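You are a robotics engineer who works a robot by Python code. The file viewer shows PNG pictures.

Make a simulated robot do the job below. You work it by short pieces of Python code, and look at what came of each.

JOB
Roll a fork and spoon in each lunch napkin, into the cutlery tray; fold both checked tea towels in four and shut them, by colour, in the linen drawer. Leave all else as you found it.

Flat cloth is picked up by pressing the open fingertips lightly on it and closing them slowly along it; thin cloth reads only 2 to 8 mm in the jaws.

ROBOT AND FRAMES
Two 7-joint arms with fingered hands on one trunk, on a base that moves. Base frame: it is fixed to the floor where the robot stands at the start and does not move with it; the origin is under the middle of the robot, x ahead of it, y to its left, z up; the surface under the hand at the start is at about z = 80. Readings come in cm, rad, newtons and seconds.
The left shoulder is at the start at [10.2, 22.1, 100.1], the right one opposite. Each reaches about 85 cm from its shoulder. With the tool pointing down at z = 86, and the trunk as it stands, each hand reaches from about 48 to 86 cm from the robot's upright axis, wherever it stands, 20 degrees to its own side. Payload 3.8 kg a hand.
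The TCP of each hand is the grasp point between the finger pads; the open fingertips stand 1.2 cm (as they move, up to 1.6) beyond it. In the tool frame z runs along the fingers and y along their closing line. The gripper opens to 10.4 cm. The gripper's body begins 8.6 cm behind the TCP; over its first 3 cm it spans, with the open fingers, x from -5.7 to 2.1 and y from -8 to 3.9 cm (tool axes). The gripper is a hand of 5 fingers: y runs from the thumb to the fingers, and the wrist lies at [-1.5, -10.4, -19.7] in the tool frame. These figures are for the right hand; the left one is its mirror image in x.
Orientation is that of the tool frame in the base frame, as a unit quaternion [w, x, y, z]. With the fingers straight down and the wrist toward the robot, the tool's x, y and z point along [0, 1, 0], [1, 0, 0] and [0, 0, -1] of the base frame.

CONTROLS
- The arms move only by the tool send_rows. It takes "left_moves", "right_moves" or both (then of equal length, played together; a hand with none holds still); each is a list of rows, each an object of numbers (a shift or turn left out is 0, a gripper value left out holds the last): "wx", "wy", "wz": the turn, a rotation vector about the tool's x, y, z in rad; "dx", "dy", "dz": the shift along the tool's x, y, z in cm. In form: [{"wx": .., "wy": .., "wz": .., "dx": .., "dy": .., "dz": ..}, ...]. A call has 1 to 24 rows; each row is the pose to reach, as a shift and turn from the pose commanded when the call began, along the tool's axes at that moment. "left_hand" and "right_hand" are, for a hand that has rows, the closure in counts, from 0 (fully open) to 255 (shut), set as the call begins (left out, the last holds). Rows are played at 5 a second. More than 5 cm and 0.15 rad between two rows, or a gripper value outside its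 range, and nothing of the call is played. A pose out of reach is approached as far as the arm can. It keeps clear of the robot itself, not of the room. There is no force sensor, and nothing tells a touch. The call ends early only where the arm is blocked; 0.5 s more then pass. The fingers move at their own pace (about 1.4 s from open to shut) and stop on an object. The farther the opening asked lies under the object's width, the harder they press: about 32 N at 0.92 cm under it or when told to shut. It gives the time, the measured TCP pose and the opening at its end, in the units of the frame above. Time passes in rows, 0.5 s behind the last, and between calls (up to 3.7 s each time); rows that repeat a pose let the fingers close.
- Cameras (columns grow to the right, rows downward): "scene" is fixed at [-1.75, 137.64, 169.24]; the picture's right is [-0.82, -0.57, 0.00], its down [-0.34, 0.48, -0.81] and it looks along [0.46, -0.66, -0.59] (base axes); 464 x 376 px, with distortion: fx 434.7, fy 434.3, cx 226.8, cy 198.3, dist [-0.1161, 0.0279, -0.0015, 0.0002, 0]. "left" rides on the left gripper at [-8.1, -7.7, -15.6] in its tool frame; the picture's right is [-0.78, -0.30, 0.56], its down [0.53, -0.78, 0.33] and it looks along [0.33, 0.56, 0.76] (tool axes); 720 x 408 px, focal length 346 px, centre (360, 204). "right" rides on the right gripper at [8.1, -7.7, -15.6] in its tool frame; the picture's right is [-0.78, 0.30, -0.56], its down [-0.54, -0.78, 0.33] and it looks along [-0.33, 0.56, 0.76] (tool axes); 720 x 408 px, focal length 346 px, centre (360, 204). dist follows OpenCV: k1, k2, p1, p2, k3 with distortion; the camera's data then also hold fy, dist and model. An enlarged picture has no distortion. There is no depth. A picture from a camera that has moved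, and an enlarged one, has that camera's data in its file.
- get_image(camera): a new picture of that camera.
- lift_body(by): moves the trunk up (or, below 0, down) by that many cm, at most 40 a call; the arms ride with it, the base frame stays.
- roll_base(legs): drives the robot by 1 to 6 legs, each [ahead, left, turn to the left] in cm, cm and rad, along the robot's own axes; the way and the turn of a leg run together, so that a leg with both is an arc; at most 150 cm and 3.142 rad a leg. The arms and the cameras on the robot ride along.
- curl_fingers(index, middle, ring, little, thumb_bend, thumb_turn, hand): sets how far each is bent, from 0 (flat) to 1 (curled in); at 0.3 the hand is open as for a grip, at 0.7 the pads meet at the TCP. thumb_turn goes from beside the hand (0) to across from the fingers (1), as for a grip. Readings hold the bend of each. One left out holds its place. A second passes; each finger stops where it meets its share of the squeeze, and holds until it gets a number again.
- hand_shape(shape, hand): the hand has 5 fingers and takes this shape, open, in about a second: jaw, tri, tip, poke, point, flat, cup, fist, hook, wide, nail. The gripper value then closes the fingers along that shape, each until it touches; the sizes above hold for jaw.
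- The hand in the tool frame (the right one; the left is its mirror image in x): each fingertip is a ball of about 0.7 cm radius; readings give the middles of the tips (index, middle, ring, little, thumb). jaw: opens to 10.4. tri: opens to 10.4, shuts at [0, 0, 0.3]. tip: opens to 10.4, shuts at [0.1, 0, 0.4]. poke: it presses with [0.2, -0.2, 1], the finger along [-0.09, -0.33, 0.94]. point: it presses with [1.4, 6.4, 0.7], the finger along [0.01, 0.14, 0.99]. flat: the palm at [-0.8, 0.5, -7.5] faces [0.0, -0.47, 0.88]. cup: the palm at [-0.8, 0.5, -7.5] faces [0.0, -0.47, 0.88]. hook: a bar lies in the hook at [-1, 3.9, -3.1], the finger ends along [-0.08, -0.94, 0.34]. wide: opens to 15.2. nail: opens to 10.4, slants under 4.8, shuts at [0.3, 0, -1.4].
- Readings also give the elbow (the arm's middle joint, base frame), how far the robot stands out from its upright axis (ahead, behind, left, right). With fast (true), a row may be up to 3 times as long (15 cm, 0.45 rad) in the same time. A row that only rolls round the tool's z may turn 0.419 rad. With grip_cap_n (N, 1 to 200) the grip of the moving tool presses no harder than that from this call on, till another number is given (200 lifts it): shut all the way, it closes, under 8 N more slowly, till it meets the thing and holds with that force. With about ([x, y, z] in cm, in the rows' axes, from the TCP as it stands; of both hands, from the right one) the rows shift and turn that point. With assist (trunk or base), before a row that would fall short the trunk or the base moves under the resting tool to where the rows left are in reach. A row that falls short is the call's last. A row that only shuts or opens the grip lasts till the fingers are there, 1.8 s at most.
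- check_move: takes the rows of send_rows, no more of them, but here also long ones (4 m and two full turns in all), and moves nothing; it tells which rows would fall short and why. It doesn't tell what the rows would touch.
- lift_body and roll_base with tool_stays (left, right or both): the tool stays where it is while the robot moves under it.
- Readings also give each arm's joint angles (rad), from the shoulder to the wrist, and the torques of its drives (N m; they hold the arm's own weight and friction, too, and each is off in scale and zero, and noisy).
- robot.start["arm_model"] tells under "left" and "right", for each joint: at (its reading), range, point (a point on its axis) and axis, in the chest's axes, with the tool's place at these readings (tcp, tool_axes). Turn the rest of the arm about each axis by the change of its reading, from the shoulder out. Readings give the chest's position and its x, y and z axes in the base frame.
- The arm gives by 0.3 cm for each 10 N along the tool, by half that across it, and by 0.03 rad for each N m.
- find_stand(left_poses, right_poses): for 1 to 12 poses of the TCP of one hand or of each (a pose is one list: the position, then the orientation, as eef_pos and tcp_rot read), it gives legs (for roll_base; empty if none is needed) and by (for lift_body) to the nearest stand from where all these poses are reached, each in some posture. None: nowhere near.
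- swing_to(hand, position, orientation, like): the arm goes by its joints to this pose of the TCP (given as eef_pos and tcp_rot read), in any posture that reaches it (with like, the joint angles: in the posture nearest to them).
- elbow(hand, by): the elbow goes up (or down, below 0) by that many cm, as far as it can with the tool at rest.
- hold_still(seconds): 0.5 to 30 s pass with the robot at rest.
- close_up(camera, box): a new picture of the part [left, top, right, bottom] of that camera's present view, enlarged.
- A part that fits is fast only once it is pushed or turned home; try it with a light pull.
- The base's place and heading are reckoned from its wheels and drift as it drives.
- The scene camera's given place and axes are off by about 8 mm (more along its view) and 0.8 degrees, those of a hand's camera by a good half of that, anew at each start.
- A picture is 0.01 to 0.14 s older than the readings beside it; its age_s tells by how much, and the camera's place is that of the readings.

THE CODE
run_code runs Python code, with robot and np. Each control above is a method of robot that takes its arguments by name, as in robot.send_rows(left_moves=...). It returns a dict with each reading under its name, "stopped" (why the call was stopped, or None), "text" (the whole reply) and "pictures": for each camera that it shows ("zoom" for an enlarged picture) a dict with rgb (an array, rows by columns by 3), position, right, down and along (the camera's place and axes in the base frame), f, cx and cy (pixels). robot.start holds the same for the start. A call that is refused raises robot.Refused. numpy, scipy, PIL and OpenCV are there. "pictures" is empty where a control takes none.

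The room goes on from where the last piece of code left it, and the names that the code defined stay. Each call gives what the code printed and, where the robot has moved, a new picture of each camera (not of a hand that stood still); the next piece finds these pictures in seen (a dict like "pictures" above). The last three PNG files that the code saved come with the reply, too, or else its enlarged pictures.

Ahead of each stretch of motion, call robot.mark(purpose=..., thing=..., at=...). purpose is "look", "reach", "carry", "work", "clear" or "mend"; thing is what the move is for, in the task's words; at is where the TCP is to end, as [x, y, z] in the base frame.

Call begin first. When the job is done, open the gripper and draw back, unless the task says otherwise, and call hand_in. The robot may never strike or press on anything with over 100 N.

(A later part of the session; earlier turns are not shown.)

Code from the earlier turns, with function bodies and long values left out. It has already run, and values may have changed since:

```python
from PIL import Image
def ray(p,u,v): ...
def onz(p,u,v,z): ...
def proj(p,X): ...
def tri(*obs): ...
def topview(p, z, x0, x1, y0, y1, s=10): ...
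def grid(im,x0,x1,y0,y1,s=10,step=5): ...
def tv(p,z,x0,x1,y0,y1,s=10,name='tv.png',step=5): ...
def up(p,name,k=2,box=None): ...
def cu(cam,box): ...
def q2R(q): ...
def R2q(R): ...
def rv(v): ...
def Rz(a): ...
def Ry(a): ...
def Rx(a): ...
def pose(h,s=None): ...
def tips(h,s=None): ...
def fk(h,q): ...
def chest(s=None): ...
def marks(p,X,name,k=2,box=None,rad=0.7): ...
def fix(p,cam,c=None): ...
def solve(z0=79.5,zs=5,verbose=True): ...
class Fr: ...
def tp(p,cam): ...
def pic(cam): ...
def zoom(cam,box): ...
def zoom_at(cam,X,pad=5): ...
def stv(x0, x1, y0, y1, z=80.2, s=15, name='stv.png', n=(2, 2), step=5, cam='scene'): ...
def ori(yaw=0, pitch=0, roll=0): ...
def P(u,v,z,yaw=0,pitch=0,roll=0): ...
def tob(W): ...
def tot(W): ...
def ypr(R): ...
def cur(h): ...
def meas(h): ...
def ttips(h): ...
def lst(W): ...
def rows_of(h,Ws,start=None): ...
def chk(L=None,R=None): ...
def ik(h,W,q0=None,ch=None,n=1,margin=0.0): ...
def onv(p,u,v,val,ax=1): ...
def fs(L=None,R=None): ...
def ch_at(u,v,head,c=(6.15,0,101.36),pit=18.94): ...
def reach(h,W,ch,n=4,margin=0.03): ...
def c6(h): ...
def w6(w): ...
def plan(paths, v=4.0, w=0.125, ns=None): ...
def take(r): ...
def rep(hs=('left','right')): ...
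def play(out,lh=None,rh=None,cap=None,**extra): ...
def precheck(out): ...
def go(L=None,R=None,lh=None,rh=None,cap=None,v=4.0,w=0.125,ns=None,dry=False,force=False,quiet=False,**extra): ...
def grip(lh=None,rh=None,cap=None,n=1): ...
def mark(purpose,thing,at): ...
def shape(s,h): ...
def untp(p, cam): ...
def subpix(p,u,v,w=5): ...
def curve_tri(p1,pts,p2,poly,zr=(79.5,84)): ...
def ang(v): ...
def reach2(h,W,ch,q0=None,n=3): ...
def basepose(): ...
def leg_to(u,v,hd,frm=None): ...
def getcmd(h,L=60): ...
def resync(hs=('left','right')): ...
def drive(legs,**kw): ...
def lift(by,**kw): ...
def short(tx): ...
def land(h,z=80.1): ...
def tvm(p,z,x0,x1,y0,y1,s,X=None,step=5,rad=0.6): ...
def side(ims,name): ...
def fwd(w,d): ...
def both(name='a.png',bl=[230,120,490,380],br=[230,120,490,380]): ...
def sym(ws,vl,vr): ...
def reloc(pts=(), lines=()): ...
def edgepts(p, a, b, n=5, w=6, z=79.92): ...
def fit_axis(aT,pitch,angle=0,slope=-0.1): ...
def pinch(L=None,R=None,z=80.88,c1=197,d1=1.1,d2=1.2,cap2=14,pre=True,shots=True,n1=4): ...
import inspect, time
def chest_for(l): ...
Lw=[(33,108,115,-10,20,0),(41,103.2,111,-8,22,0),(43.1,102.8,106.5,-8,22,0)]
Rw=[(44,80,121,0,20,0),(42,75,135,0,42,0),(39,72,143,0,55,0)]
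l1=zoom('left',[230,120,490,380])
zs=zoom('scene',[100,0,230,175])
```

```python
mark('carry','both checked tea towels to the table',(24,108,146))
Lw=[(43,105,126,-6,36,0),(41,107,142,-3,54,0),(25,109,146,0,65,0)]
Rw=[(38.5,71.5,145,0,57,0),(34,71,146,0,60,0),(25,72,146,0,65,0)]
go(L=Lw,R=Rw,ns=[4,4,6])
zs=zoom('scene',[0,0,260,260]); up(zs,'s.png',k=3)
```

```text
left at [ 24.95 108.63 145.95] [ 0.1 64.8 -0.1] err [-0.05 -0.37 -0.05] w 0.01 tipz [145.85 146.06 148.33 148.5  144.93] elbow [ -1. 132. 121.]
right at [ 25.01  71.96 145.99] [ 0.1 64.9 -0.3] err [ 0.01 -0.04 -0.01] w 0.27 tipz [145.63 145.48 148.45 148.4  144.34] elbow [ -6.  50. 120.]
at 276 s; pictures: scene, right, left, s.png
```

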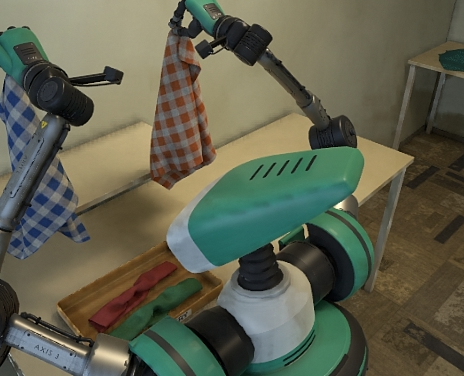

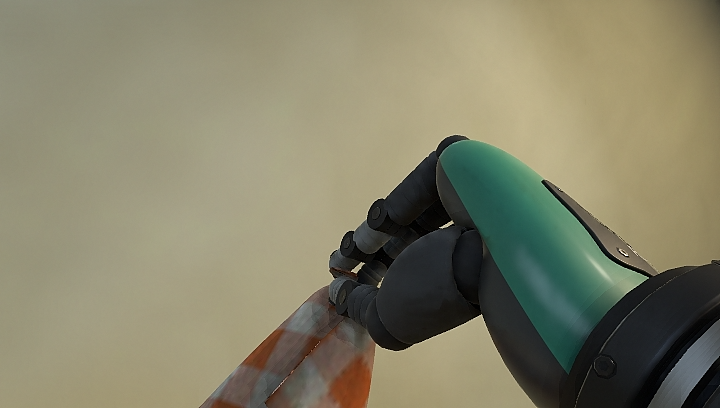

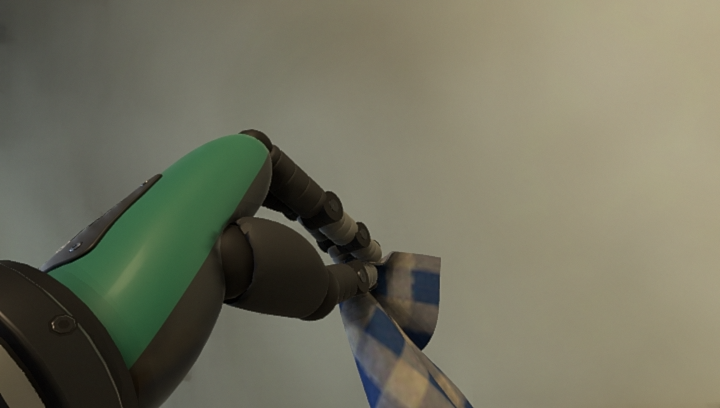

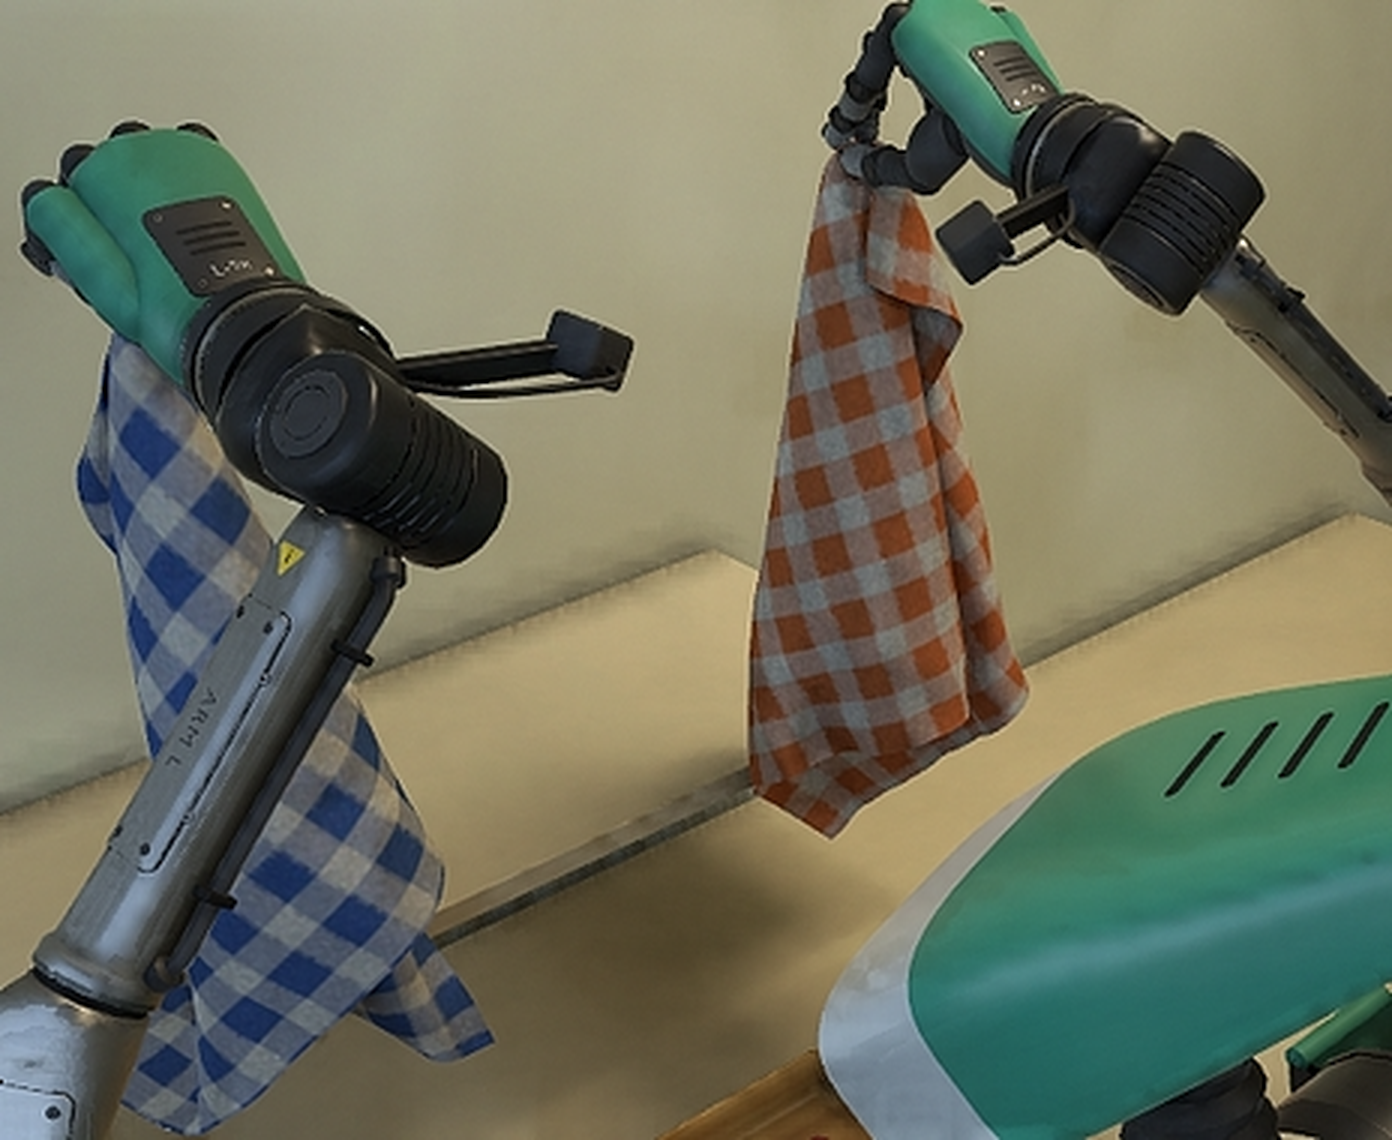

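```python
for uu in [20,25,30]:
    print(onv(zs,190/3,1135/3,uu,0).round(1),onv(zs,490/3,1040/3,uu,0).round(1),onv(zs,830/3,835/3,uu,0).round(1))
lo=min(onv(zs,190/3,1135/3,30,0)[2],onv(zs,490/3,1040/3,30,0)[2]); print(lo)
if lo>88:
    leg=leg_to(-36,26,0); print(leg)
    t0=time.time()
    try:
        drive([leg])
    except Exception as e:
        print('ERR',e)
    print(time.time()-t0)
```

```text
[ 20.  119.5 109.5] [ 20.  104.2 106.1] [ 20.   80.8 108. ]
[ 25.  118.5 105.5] [ 25.  102.2 101.9] [ 25.   77.2 103.9]
[ 30.  117.5 101.5] [ 30.  100.1  97.7] [30.  73.6 99.9]
97.6512467991851
[-6.9841993762219605, -67.98118637427602, -0.010815909157469748]
stopped None base [-36.37  26.64  -0.01] t 283.7
left at [ 18.    40.93 145.92] [-0.3 65.  -0.1] err [-0.01  0.21 -0.04] w 0.01 tipz [145.82 146.03 148.28 148.45 144.9 ] elbow [ -8.  64. 121.]
right at [ 17.85   4.14 145.95] [-0.1 64.9 -0.5] err [ 0.02  0.21 -0.02] w 0.27 tipz [145.59 145.45 148.41 148.36 144.3 ] elbow [-13. -17. 120.]
65.75563216209412
at 284 s; pictures: scene, right, left
```

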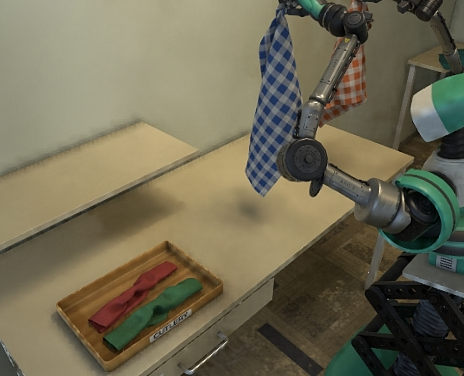

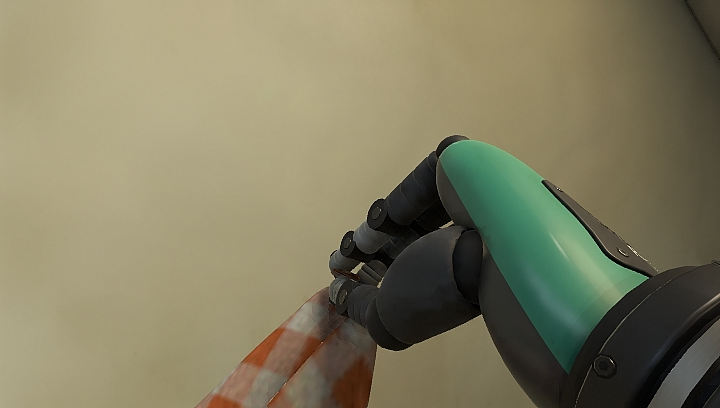

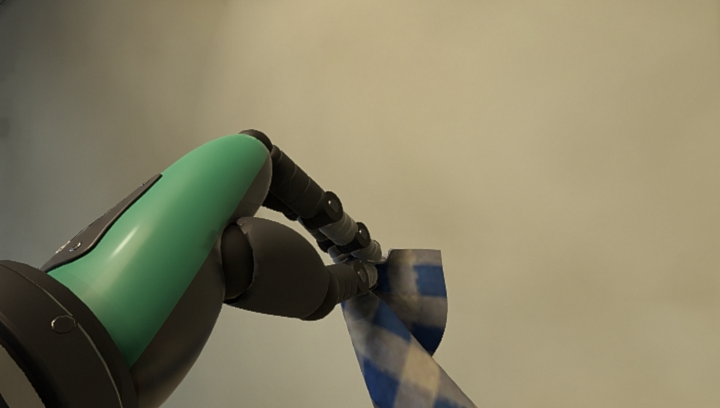

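```python
zs=zoom('scene',[200,0,400,210]); up(zs,'s.png',k=3)
zs2=zoom('scene',[235,110,335,205]); up(zs2,'s2.png',k=2)
```

```text
at 288 s; pictures: s.png, s2.png
```

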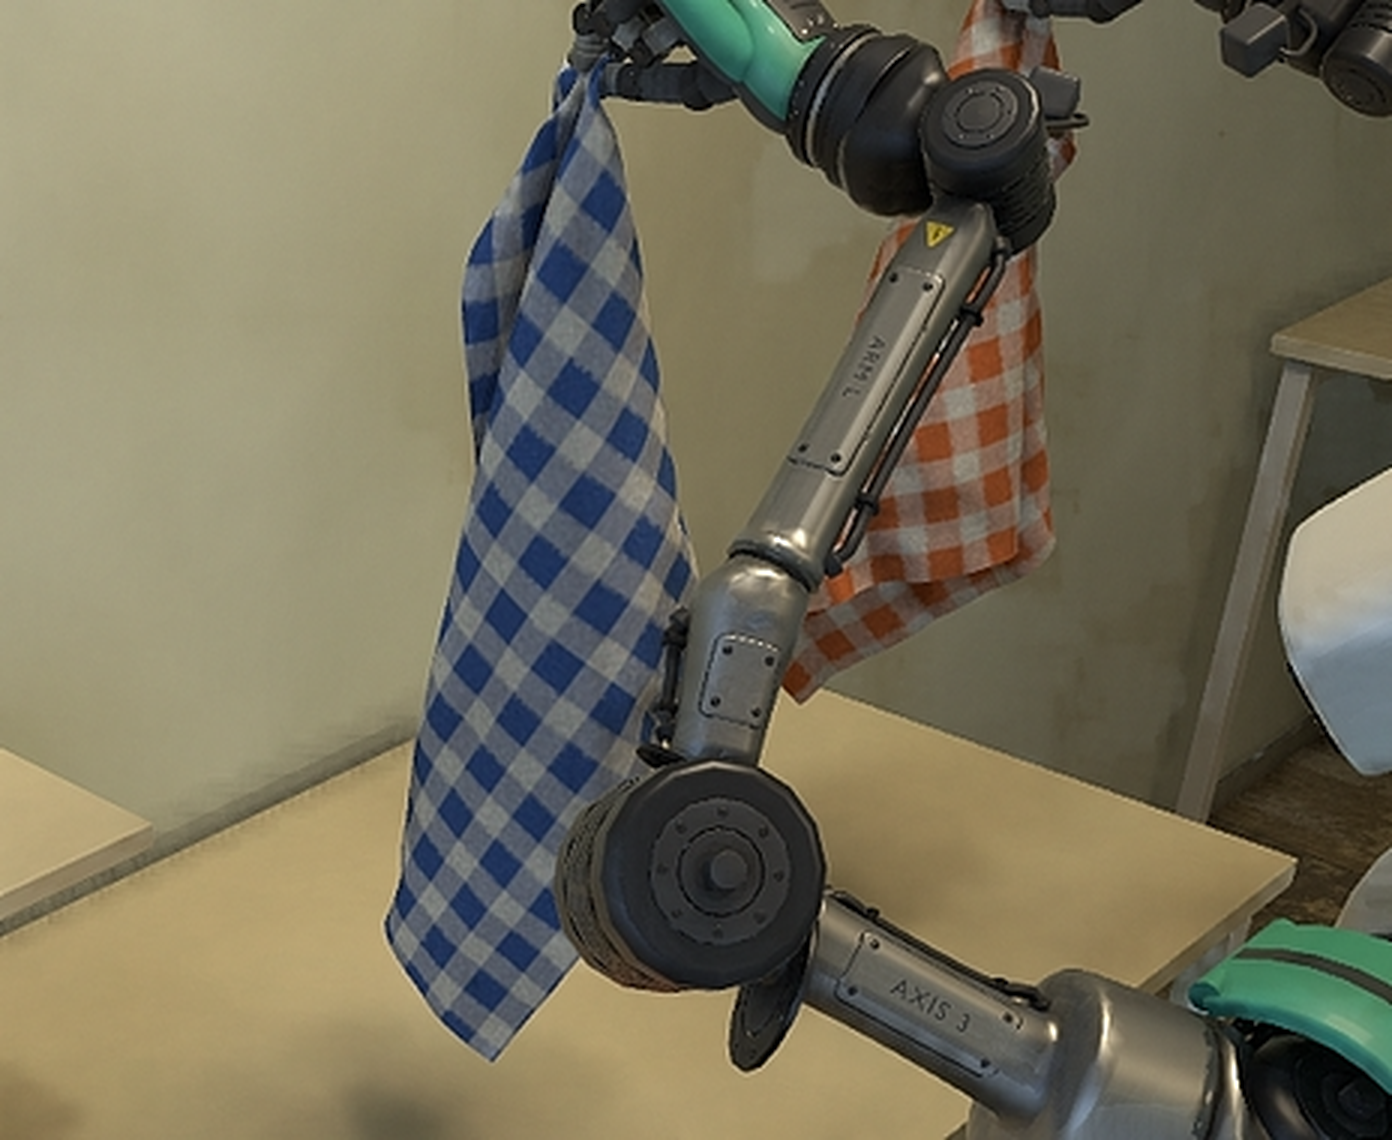

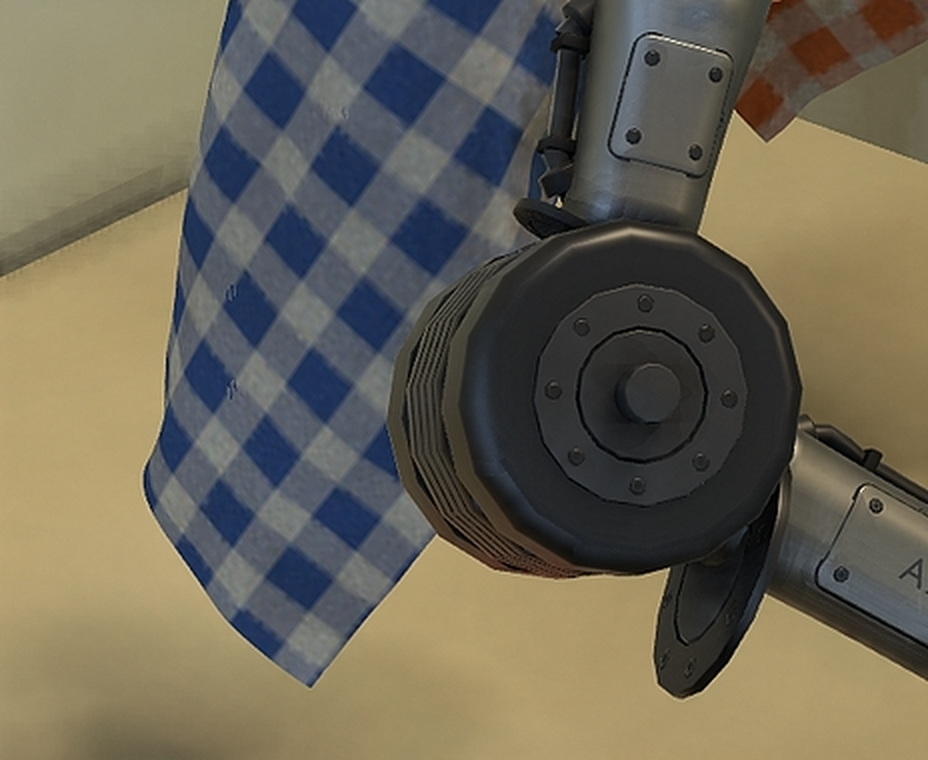

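```python
for uu in [14,18,22]:
    print(onv(zs,492/3,1060/3,uu,0).round(1), onv(zs,800/3,700/3,uu,0).round(1))
Lw=[(13,48,141,0,62,0),(13,51,134,0,58,0),(21,61,121,0,48,0),(23,65,106,0,35,0),(17,66,93,0,22,0),(11,66,86,0,15,0)]
go(L=Lw,ns=[3,3,5,5,4,3],dry=True)
```

```text
[14.  50.5 94.2] [ 14.   22.5 107.3]
[18.  45.6 89.8] [ 18.   15.9 103.7]
[22.  40.7 85.5] [ 22.    9.4 100.1]
23 rows every row is in reach
left fingertips at the last pose, as now bent (base frame): [[50.6, 57.4, 85.6], [51.0, 59.0, 85.7], [48.8, 61.1, 92.2], [48.9, 62.3, 92.7], [49.8, 58.5, 85.4]]
at 292 s; pictures: scene
```

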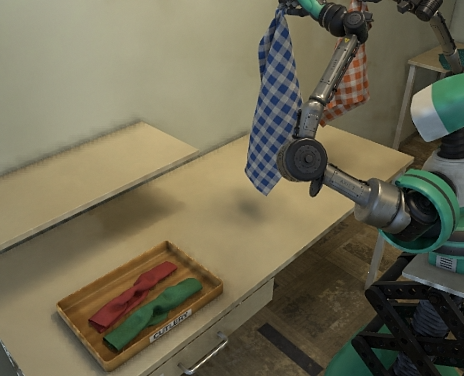

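```python
mark('carry','blue checked tea towel aside on the table',(13,64,86))
Lw=[(11,46,140,0,62,0),(14,50,133.5,0,58,0),(22,59,121,0,48,0),(24,63,107,0,35,0),(19,65,95,0,22,0),(14,65,87,0,15,0)]
t0=time.time()
go(L=Lw,ns=[4,3,5,5,4,3])
print(time.time()-t0)
```

```text
left at [13.86 65.01 86.97] [-0.  15.  -0.1] err [-0.14  0.01 -0.03] w 0.01 tipz [86.61 86.7  93.23 93.68 86.38] elbow [-31.  78. 111.]
51.03671622276306
at 298 s; pictures: scene, left
```

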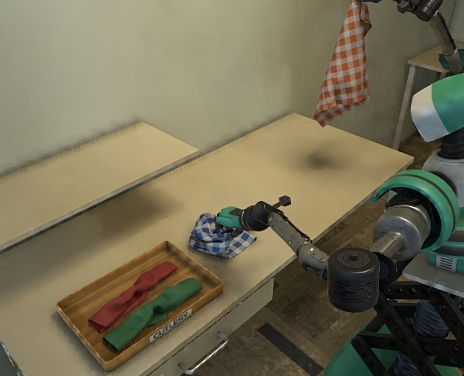

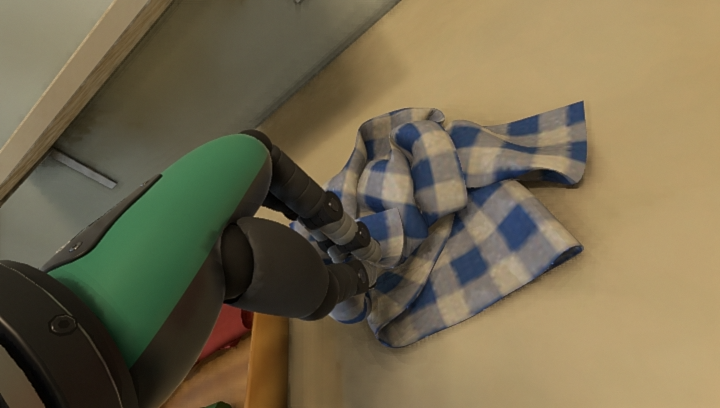

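```python
zo1=zoom('scene',[295,0,395,140]); zo2=zoom('scene',[305,80,375,135])
side([Image.fromarray(zo1['rgb']).resize((928,760),Image.LANCZOS),Image.fromarray(zo2['rgb']).resize((928,760),Image.LANCZOS)],'s.png')
Lw=[(13.5,65,88,0,15,0),(12,62,97,0,10,-15),(14,34,104,0,0,-85)]
go(L=Lw,ns=[3,3,9],dry=True)
```

```text
17 rows every row is in reach
left fingertips at the last pose, as now bent (base frame): [[47.8, 25.7, 104.8], [48.1, 25.9, 103.2], [48.5, 33.0, 102.1], [48.6, 33.6, 100.9], [46.9, 26.1, 103.9]]
at 298 s; pictures: scene, s.png
```

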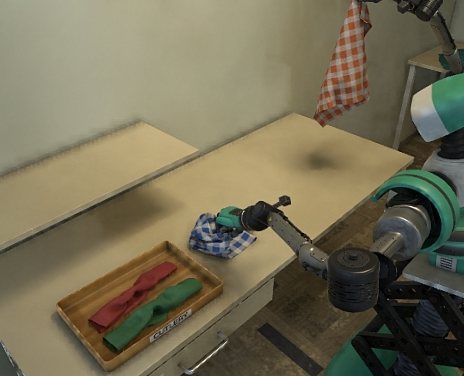

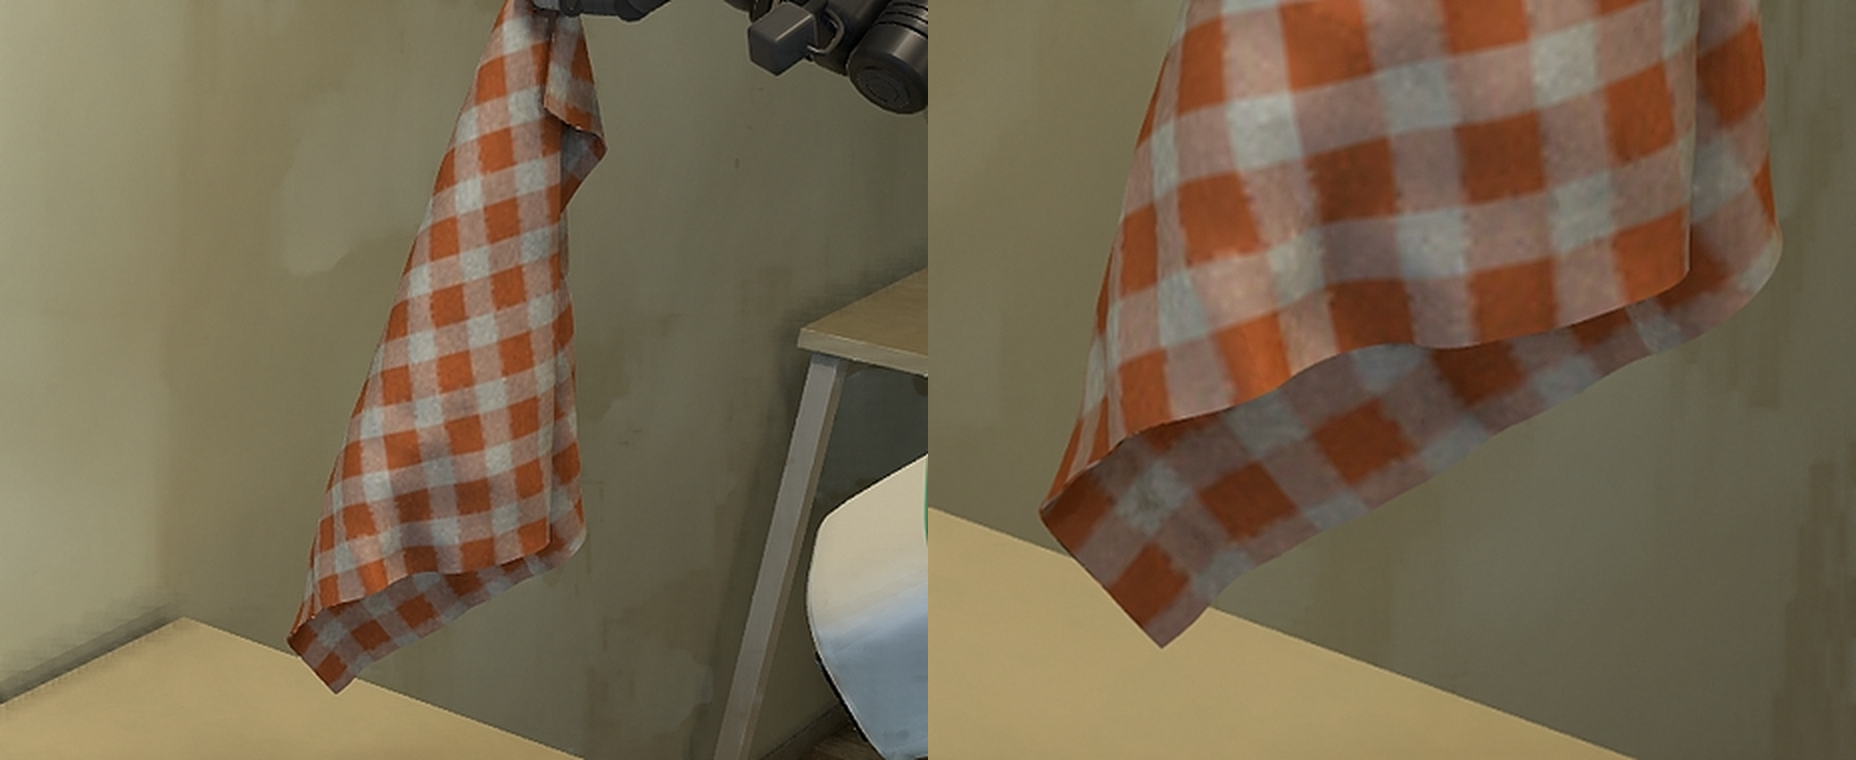

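```python
mark('clear','blue checked tea towel',(12,62,97))
go(L=[(13.5,65,87.5,0,15,0),(12,62,96,0,10,-12)],lh=110,ns=[4,3],quiet=True)
mark('reach','corner of the orange tea towel',(14,34,104))
go(L=[(14,34,104,0,0,-85)],ns=[11])
pl=pic('left'); zo2=zoom('scene',[305,80,375,135])
up(pl,'a.png',k=2)
```

```text
left at [ 13.89  34.03 103.86] [ -0.1  -0.  -84.7] err [-0.11  0.03 -0.14] w 5.96 tipz [104.67 102.9  101.91 100.81 103.79] elbow [-20.  76. 105.]
at 303 s; pictures: scene, left, a.png
```

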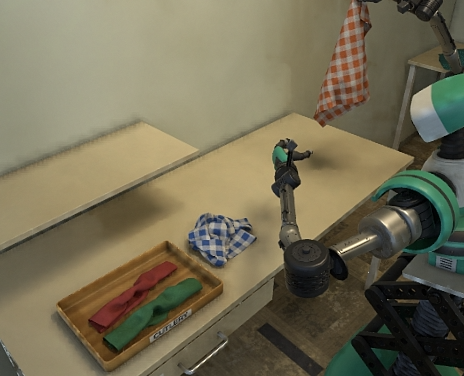

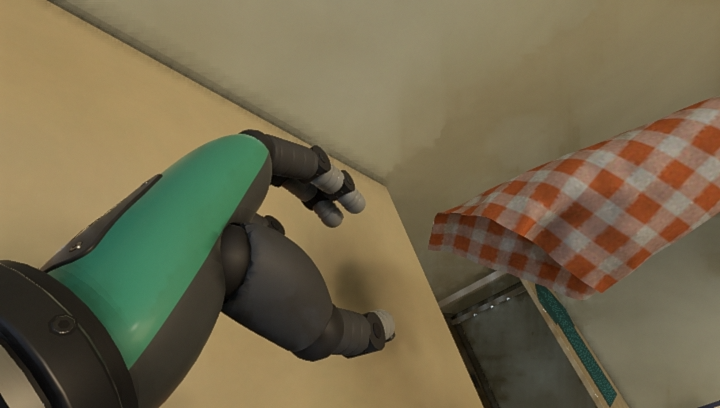

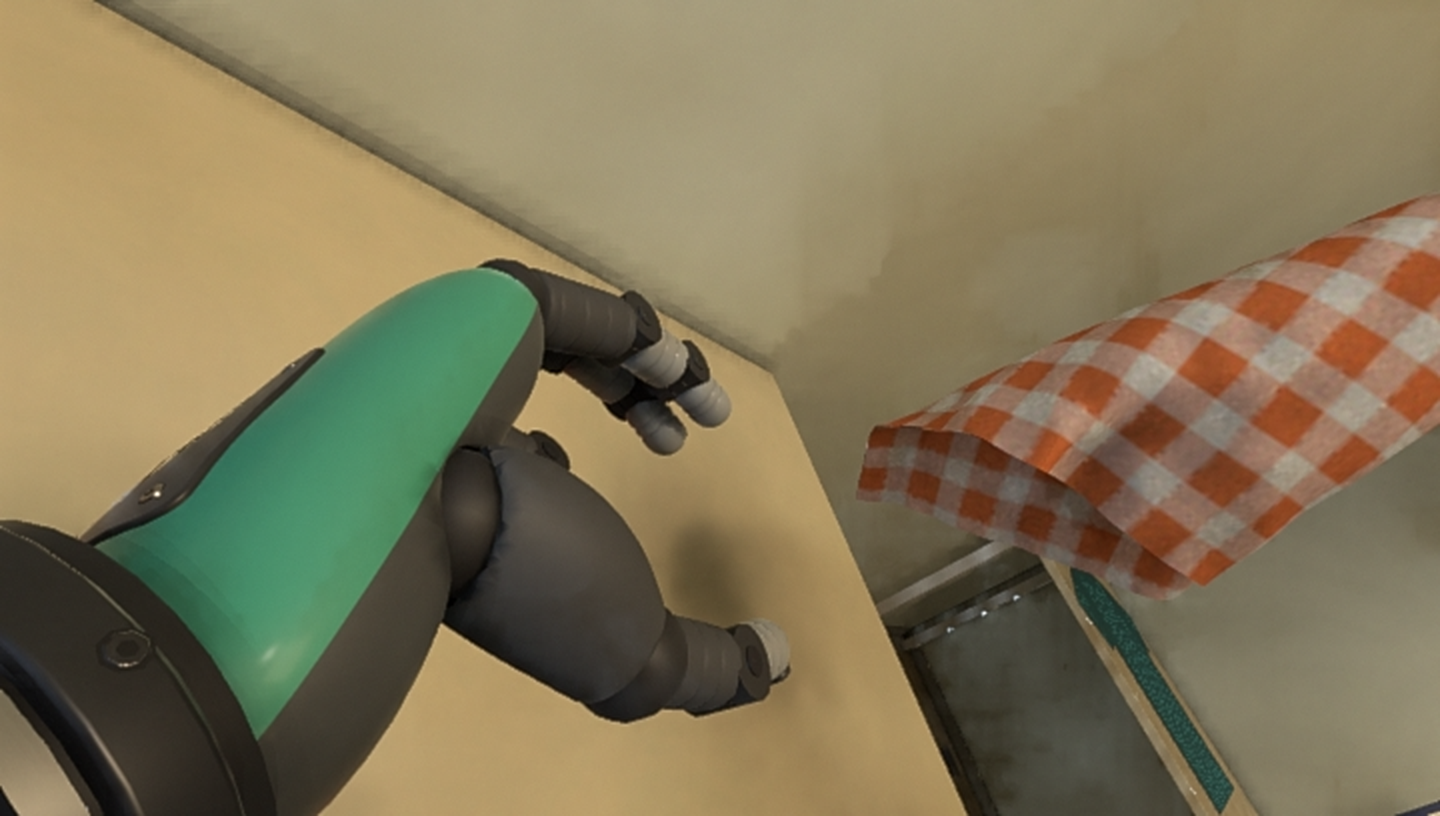

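```python
zl=zoom('left',[410,170,630,310]); up(zl,'a.png',k=2)
zo2=zoom('scene',[305,80,375,135]); up(zo2,'s.png',k=2)
zc=zoom('left',[368,167,408,207]); zc2=zoom('scene',[283,103,303,123])
side([Image.fromarray(zc['rgb']),Image.fromarray(zc2['rgb'])],'c.png')
print(onz(pl,388,187,79.92),onz(pic('scene'),293.5,112.7,79.92))
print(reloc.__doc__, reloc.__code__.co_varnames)
```

```text
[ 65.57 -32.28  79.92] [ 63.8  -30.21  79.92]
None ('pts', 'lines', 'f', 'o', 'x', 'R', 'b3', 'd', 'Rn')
at 303 s; pictures: a.png, s.png, c.png
```

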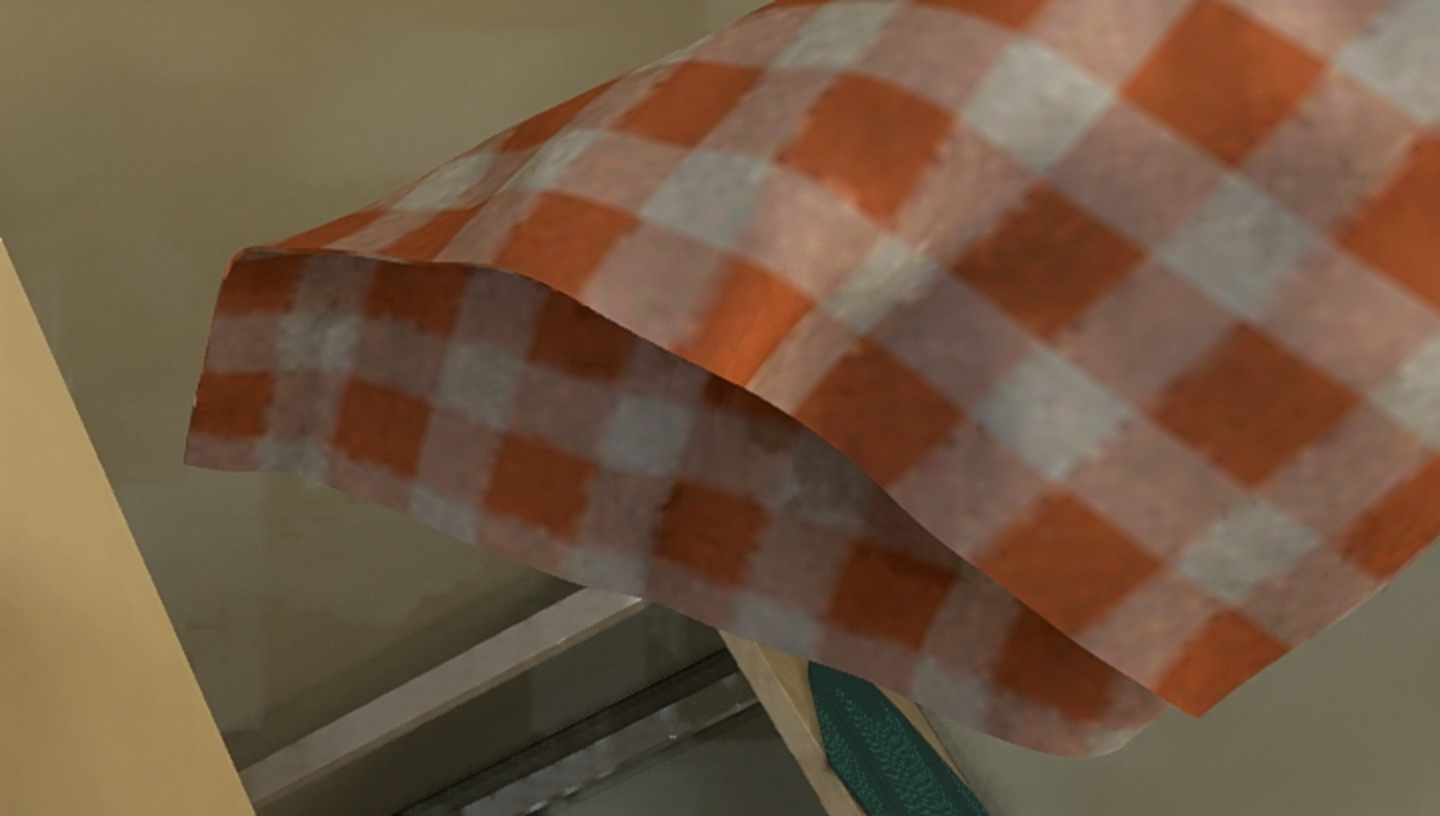

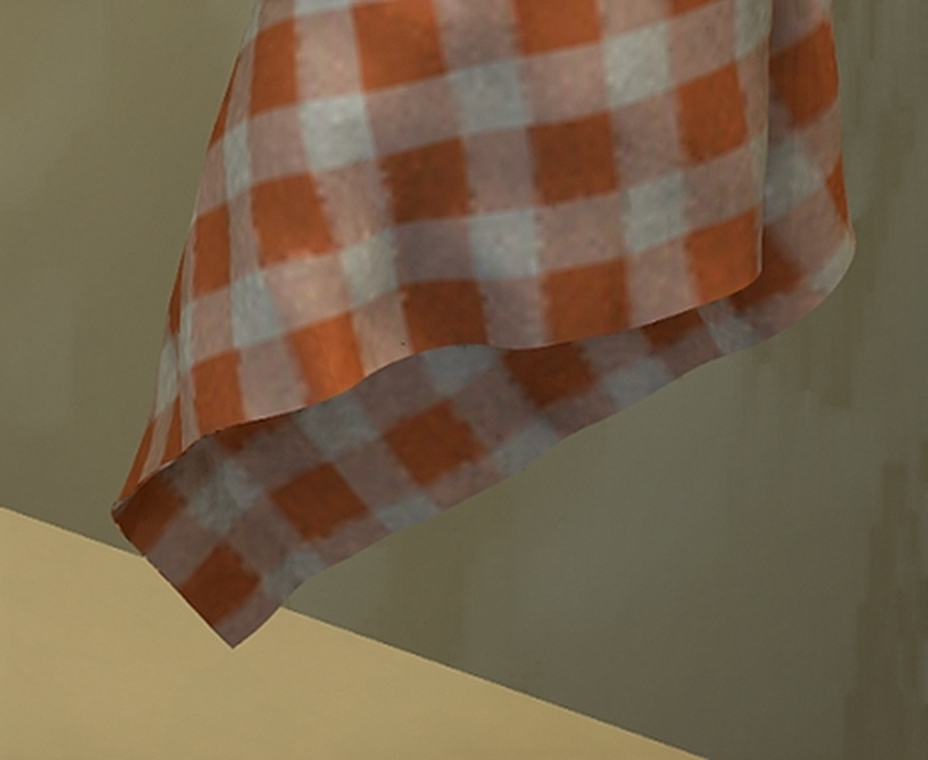

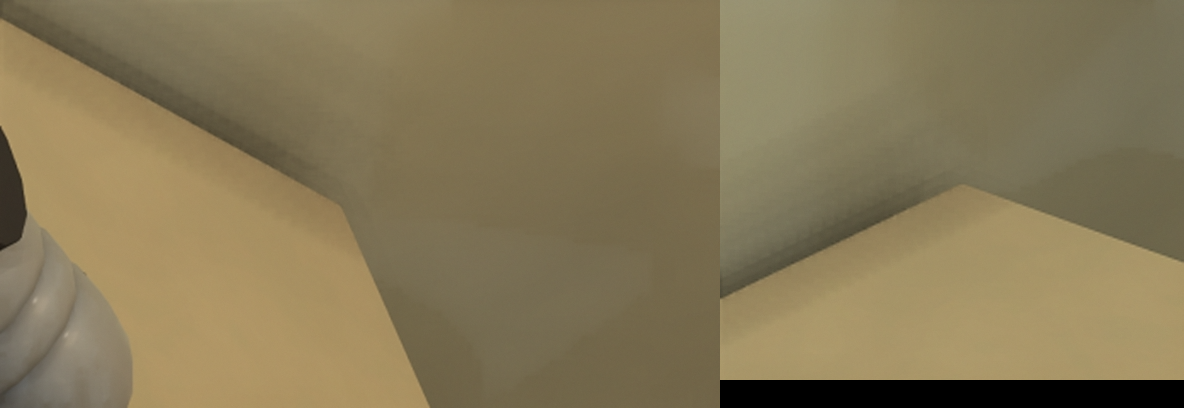

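```python
print(onz(zc,341,205,79.92),onz(zc2,962-720,184,79.92))
print('Z',tri((zl,184/2,463/2),(zo2,233/2,648/2)))
print('N',tri((zl,1197/2,716/2),(zo2,761/2,271/2)))
print('N1',tri((zl,1146/2,685/2),(zo2,695/2,307/2)),tri((zl,1289/2,651/2),(zo2,762/2,207/2)))
print('bend',tri((zl,240/2,250/2),(zo2,113/2,512/2)))
print('e6',tri((zl,748/2,386/2),(zo2,362/2,378/2)), 'e3',tri((zl,965/2,560/2),(zo2,545/2,346/2)))
zh=zoom('scene',[265,130,320,175])
marks(zh,ttips('left'),'s.png',k=2)
```

```text
[ 64.97 -30.93  79.92] [ 63.83 -30.43  79.92]
Z (array([26.06,  2.59, 96.1 ]), [0.15, 0.15])
N (array([ 11.22,   3.22, 112.1 ]), [0.01, 0.01])
N1 (array([ 11.66,   5.74, 111.77]), [0.07, 0.07]) (array([ 11.48,   3.43, 113.92]), [0.09, 0.09])
bend (array([ 27.61,   7.54, 101.53]), [0.15, 0.15])
e6 (array([ 17.89,  11.29, 109.63]), [0.07, 0.07]) e3 (array([ 14.29,   8.43, 110.72]), [0.06, 0.06])
at 303 s; pictures: s.png
```

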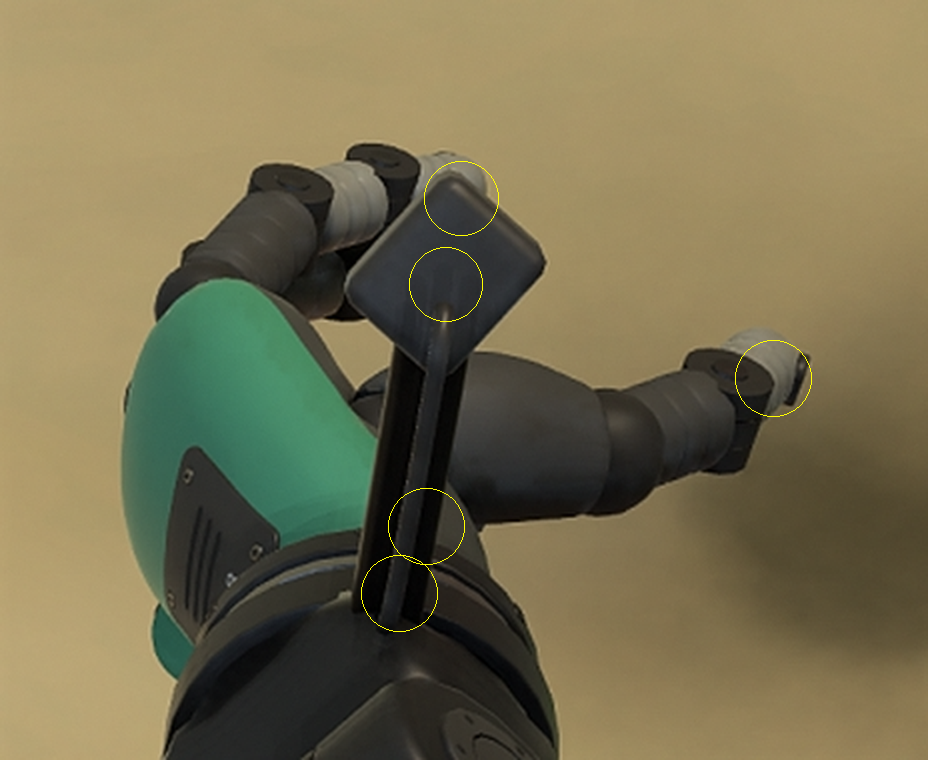

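```python
Z=tri((zl,184/2,463/2),(zo2,233/2,648/2))[0]
pts=[tri((zl,a/2,b/2),(zo2,c/2,d/2)) for a,b,c,d in [(270,432,262,580),(274,374,225,545),(198,373,177,594),(332,445,299,543),(414,477,366,510),(430,402,330,462),(488,508,415,490),(580,540,478,452)]]
for p in pts: print(p)
A=np.array([Z]+[p[0] for p in pts[:5]]); n=np.linalg.svd(A-A.mean(0))[2][2]; print('n',n)
Rw=[(14,2,153,62,78,0)]; Lw=[(15,27,102,5,0,-112)]
go(L=Lw,R=Rw,ns=[10],dry=True)
print(reach2('left',P(19,8,105,5,0,-115),ch_at(-36.4,26.6,0,(3.7,0,109.25),12.4)))
```

```text
(array([25.54,  2.45, 98.45]), [0.21, 0.21])
(array([26.45,  3.24, 99.51]), [0.19, 0.19])
(array([26.95,  4.65, 98.24]), [0.17, 0.17])
(array([24.69,  1.94, 99.64]), [0.09, 0.09])
(array([ 23.32,   0.82, 100.76]), [0.11, 0.11])
(array([ 24.49,   1.34, 102.11]), [0.18, 0.18])
(array([ 21.58,   1.28, 102.09]), [0.12, 0.12])
(array([ 20.1 ,   0.65, 103.48]), [0.07, 0.07])
n [-0.74  0.66 -0.15]
10 rows every row is in reach
left fingertips at the last pose, as now bent (base frame): [[51.2, 18.8, 103.0], [51.2, 18.1, 101.3], [47.3, 23.5, 97.6], [47.2, 23.6, 96.3], [43.8, 19.2, 102.1]]
right fingertips at the last pose, as now bent (base frame): [[41.7, -4.8, 152.6], [43.1, -5.9, 152.5], [40.1, -12.0, 153.9], [40.8, -13.1, 153.8], [42.0, -5.4, 151.3]]
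0.0
at 303 s; pictures: scene
```

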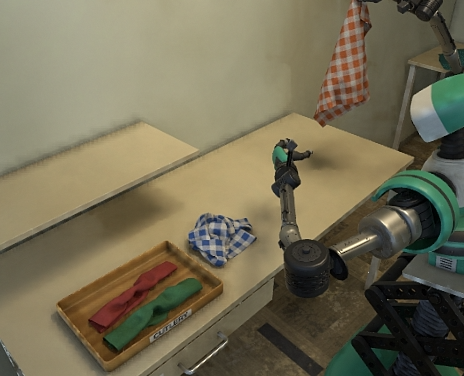

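```python
mark('reach','corner of the orange tea towel',(17,22,101))
Rw=[(13,2,152.5,52,72,0)]; Lw=[(17,23,100.5,6,0,-112)]
go(L=Lw,R=Rw,ns=[12])
```

```text
left at [ 16.97  23.05 100.66] [   5.9    0.2 -112. ] err [-0.03  0.05  0.16] w 5.96 tipz [101.62  99.97  96.29  94.99 100.72] elbow [-18.  62.  85.]
right at [ 12.88   1.96 152.39] [52.1 71.9 -0.2] err [-0.12 -0.04 -0.11] w 0.27 tipz [152.04 151.88 154.06 153.97 150.7 ] elbow [-12. -17. 118.]
at 307 s; pictures: scene, right, left
```

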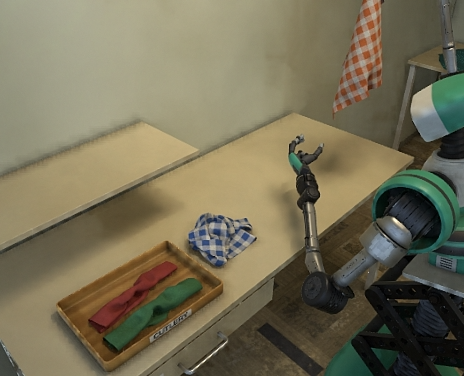

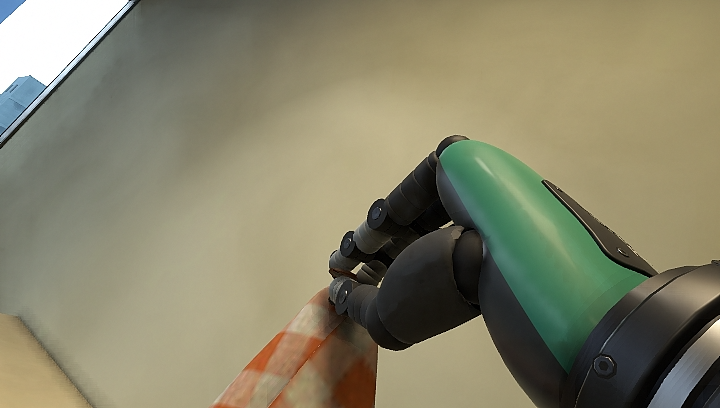

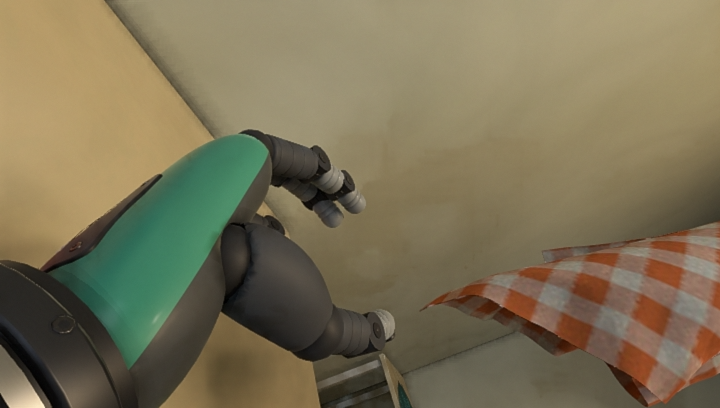

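```python
pl=pic('left')
zl=zoom('left',[380,150,620,330]); up(zl,'a.png',k=2)
zo2=zoom('scene',[295,70,375,135]); up(zo2,'s.png',k=2)
```

```text
at 309 s; pictures: a.png, s.png
```

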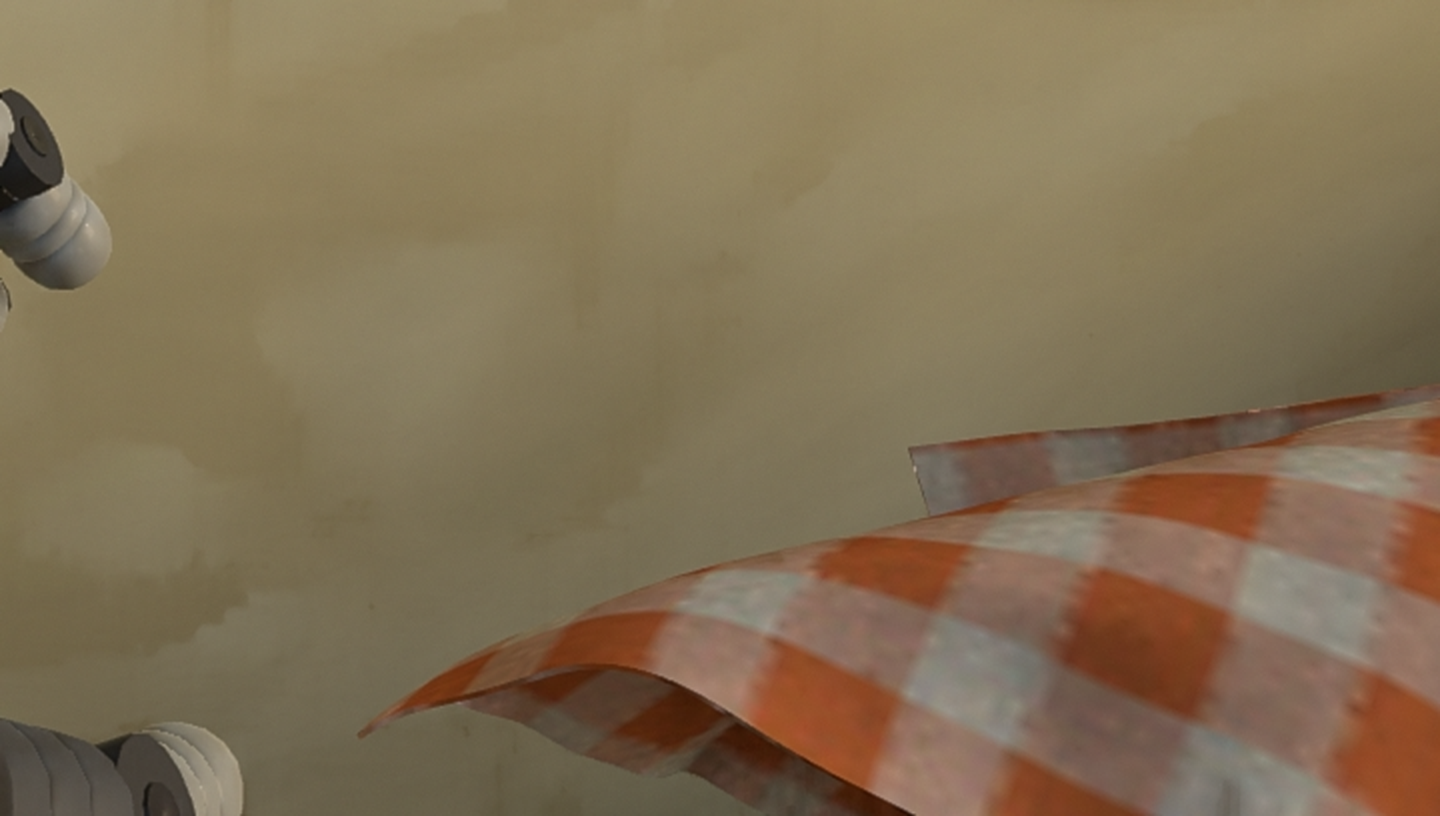

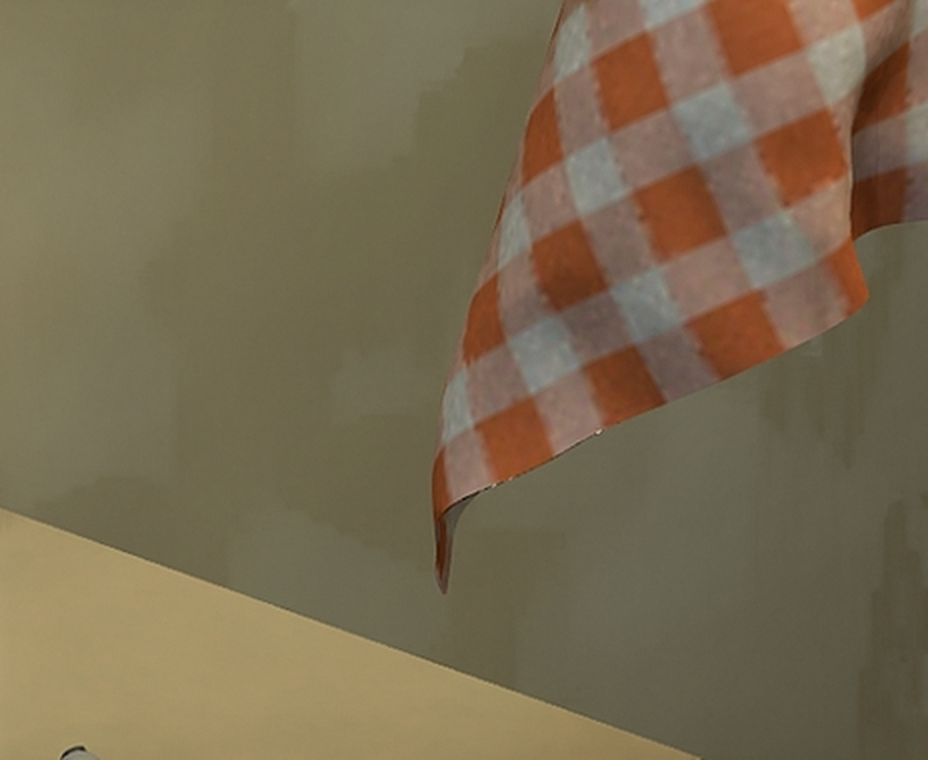

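```python
pl=pic('left')
zl2=zoom('left',[410,265,530,335]); zo3=zoom('scene',[320,95,355,128])
side([Image.fromarray(zl2['rgb']),Image.fromarray(zo3['rgb'])],'c.png')
print(tri((zl,360/2,737/2),(zo2,443/2,593/2)))
print(tri((zl,535/2,676/2),(zo2,447/2,508/2)),tri((zl,645/2,672/2),(zo2,495/2,484/2)),tri((zl,745/2,722/2),(zo2,553/2,457/2)))
```

```text
(array([ 18.52,   8.11, 103.19]), [0.09, 0.09])
(array([ 17.9 ,   9.61, 106.71]), [0.04, 0.04]) (array([ 16.56,  10.17, 108.3 ]), [0.5, 0.5]) (array([ 15.18,   9.63, 109.49]), [0.61, 0.61])
at 309 s; pictures: c.png
```

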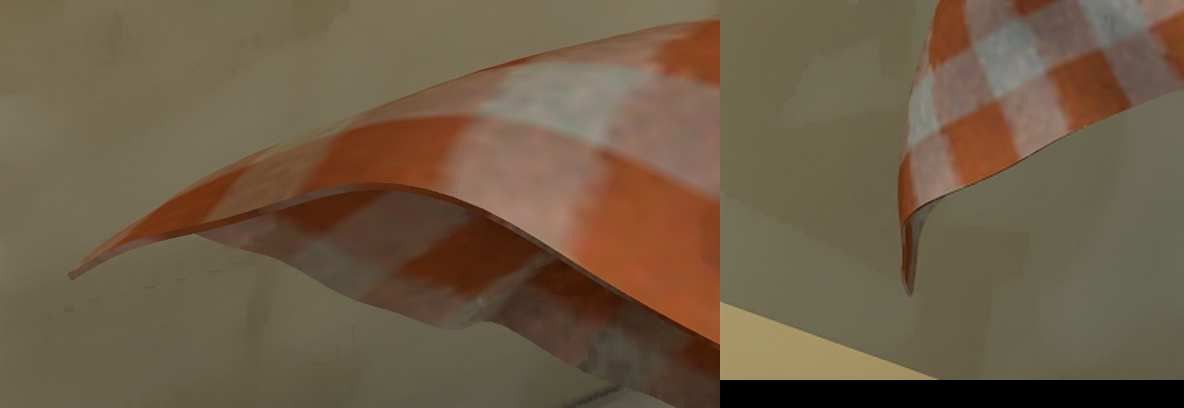

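```python
def along(w,d):
    # waypoint moved d cm along its own tool z
    R=ori(*w[3:]); R=np.array(R if np.shape(R)==(3,3) else R.as_matrix())
    p=np.array(w[:3])+d*R[:,2]
    return tuple(p)+tuple(w[3:])
g=(18.8,7.9,105.0,18,0,-112)
print(along(g,-6))
mark('reach','corner of the orange tea towel',g[:3])
go(L=[along(g,-6),g],lh=125,ns=[4,4])
zl2=zoom('left',[280,160,480,360]); zo3=zoom('scene',[305,85,360,135])
up(zl2,'a.png',k=2); marks(zo3,ttips('left'),'s.png',k=2)
```

```text
(np.float64(17.08090659217276), np.float64(13.190825480136407), np.float64(102.75236043950453), 18, 0, -112)
left at [ 18.77   7.72 104.95] [  17.8   -0.1 -112.3] err [-0.03 -0.18 -0.05] w 5.33 tipz [105.78 104.27 100.63  99.26 105.05] elbow [-9. 51. 87.]
at 311 s; pictures: scene, left, a.png, s.png
```

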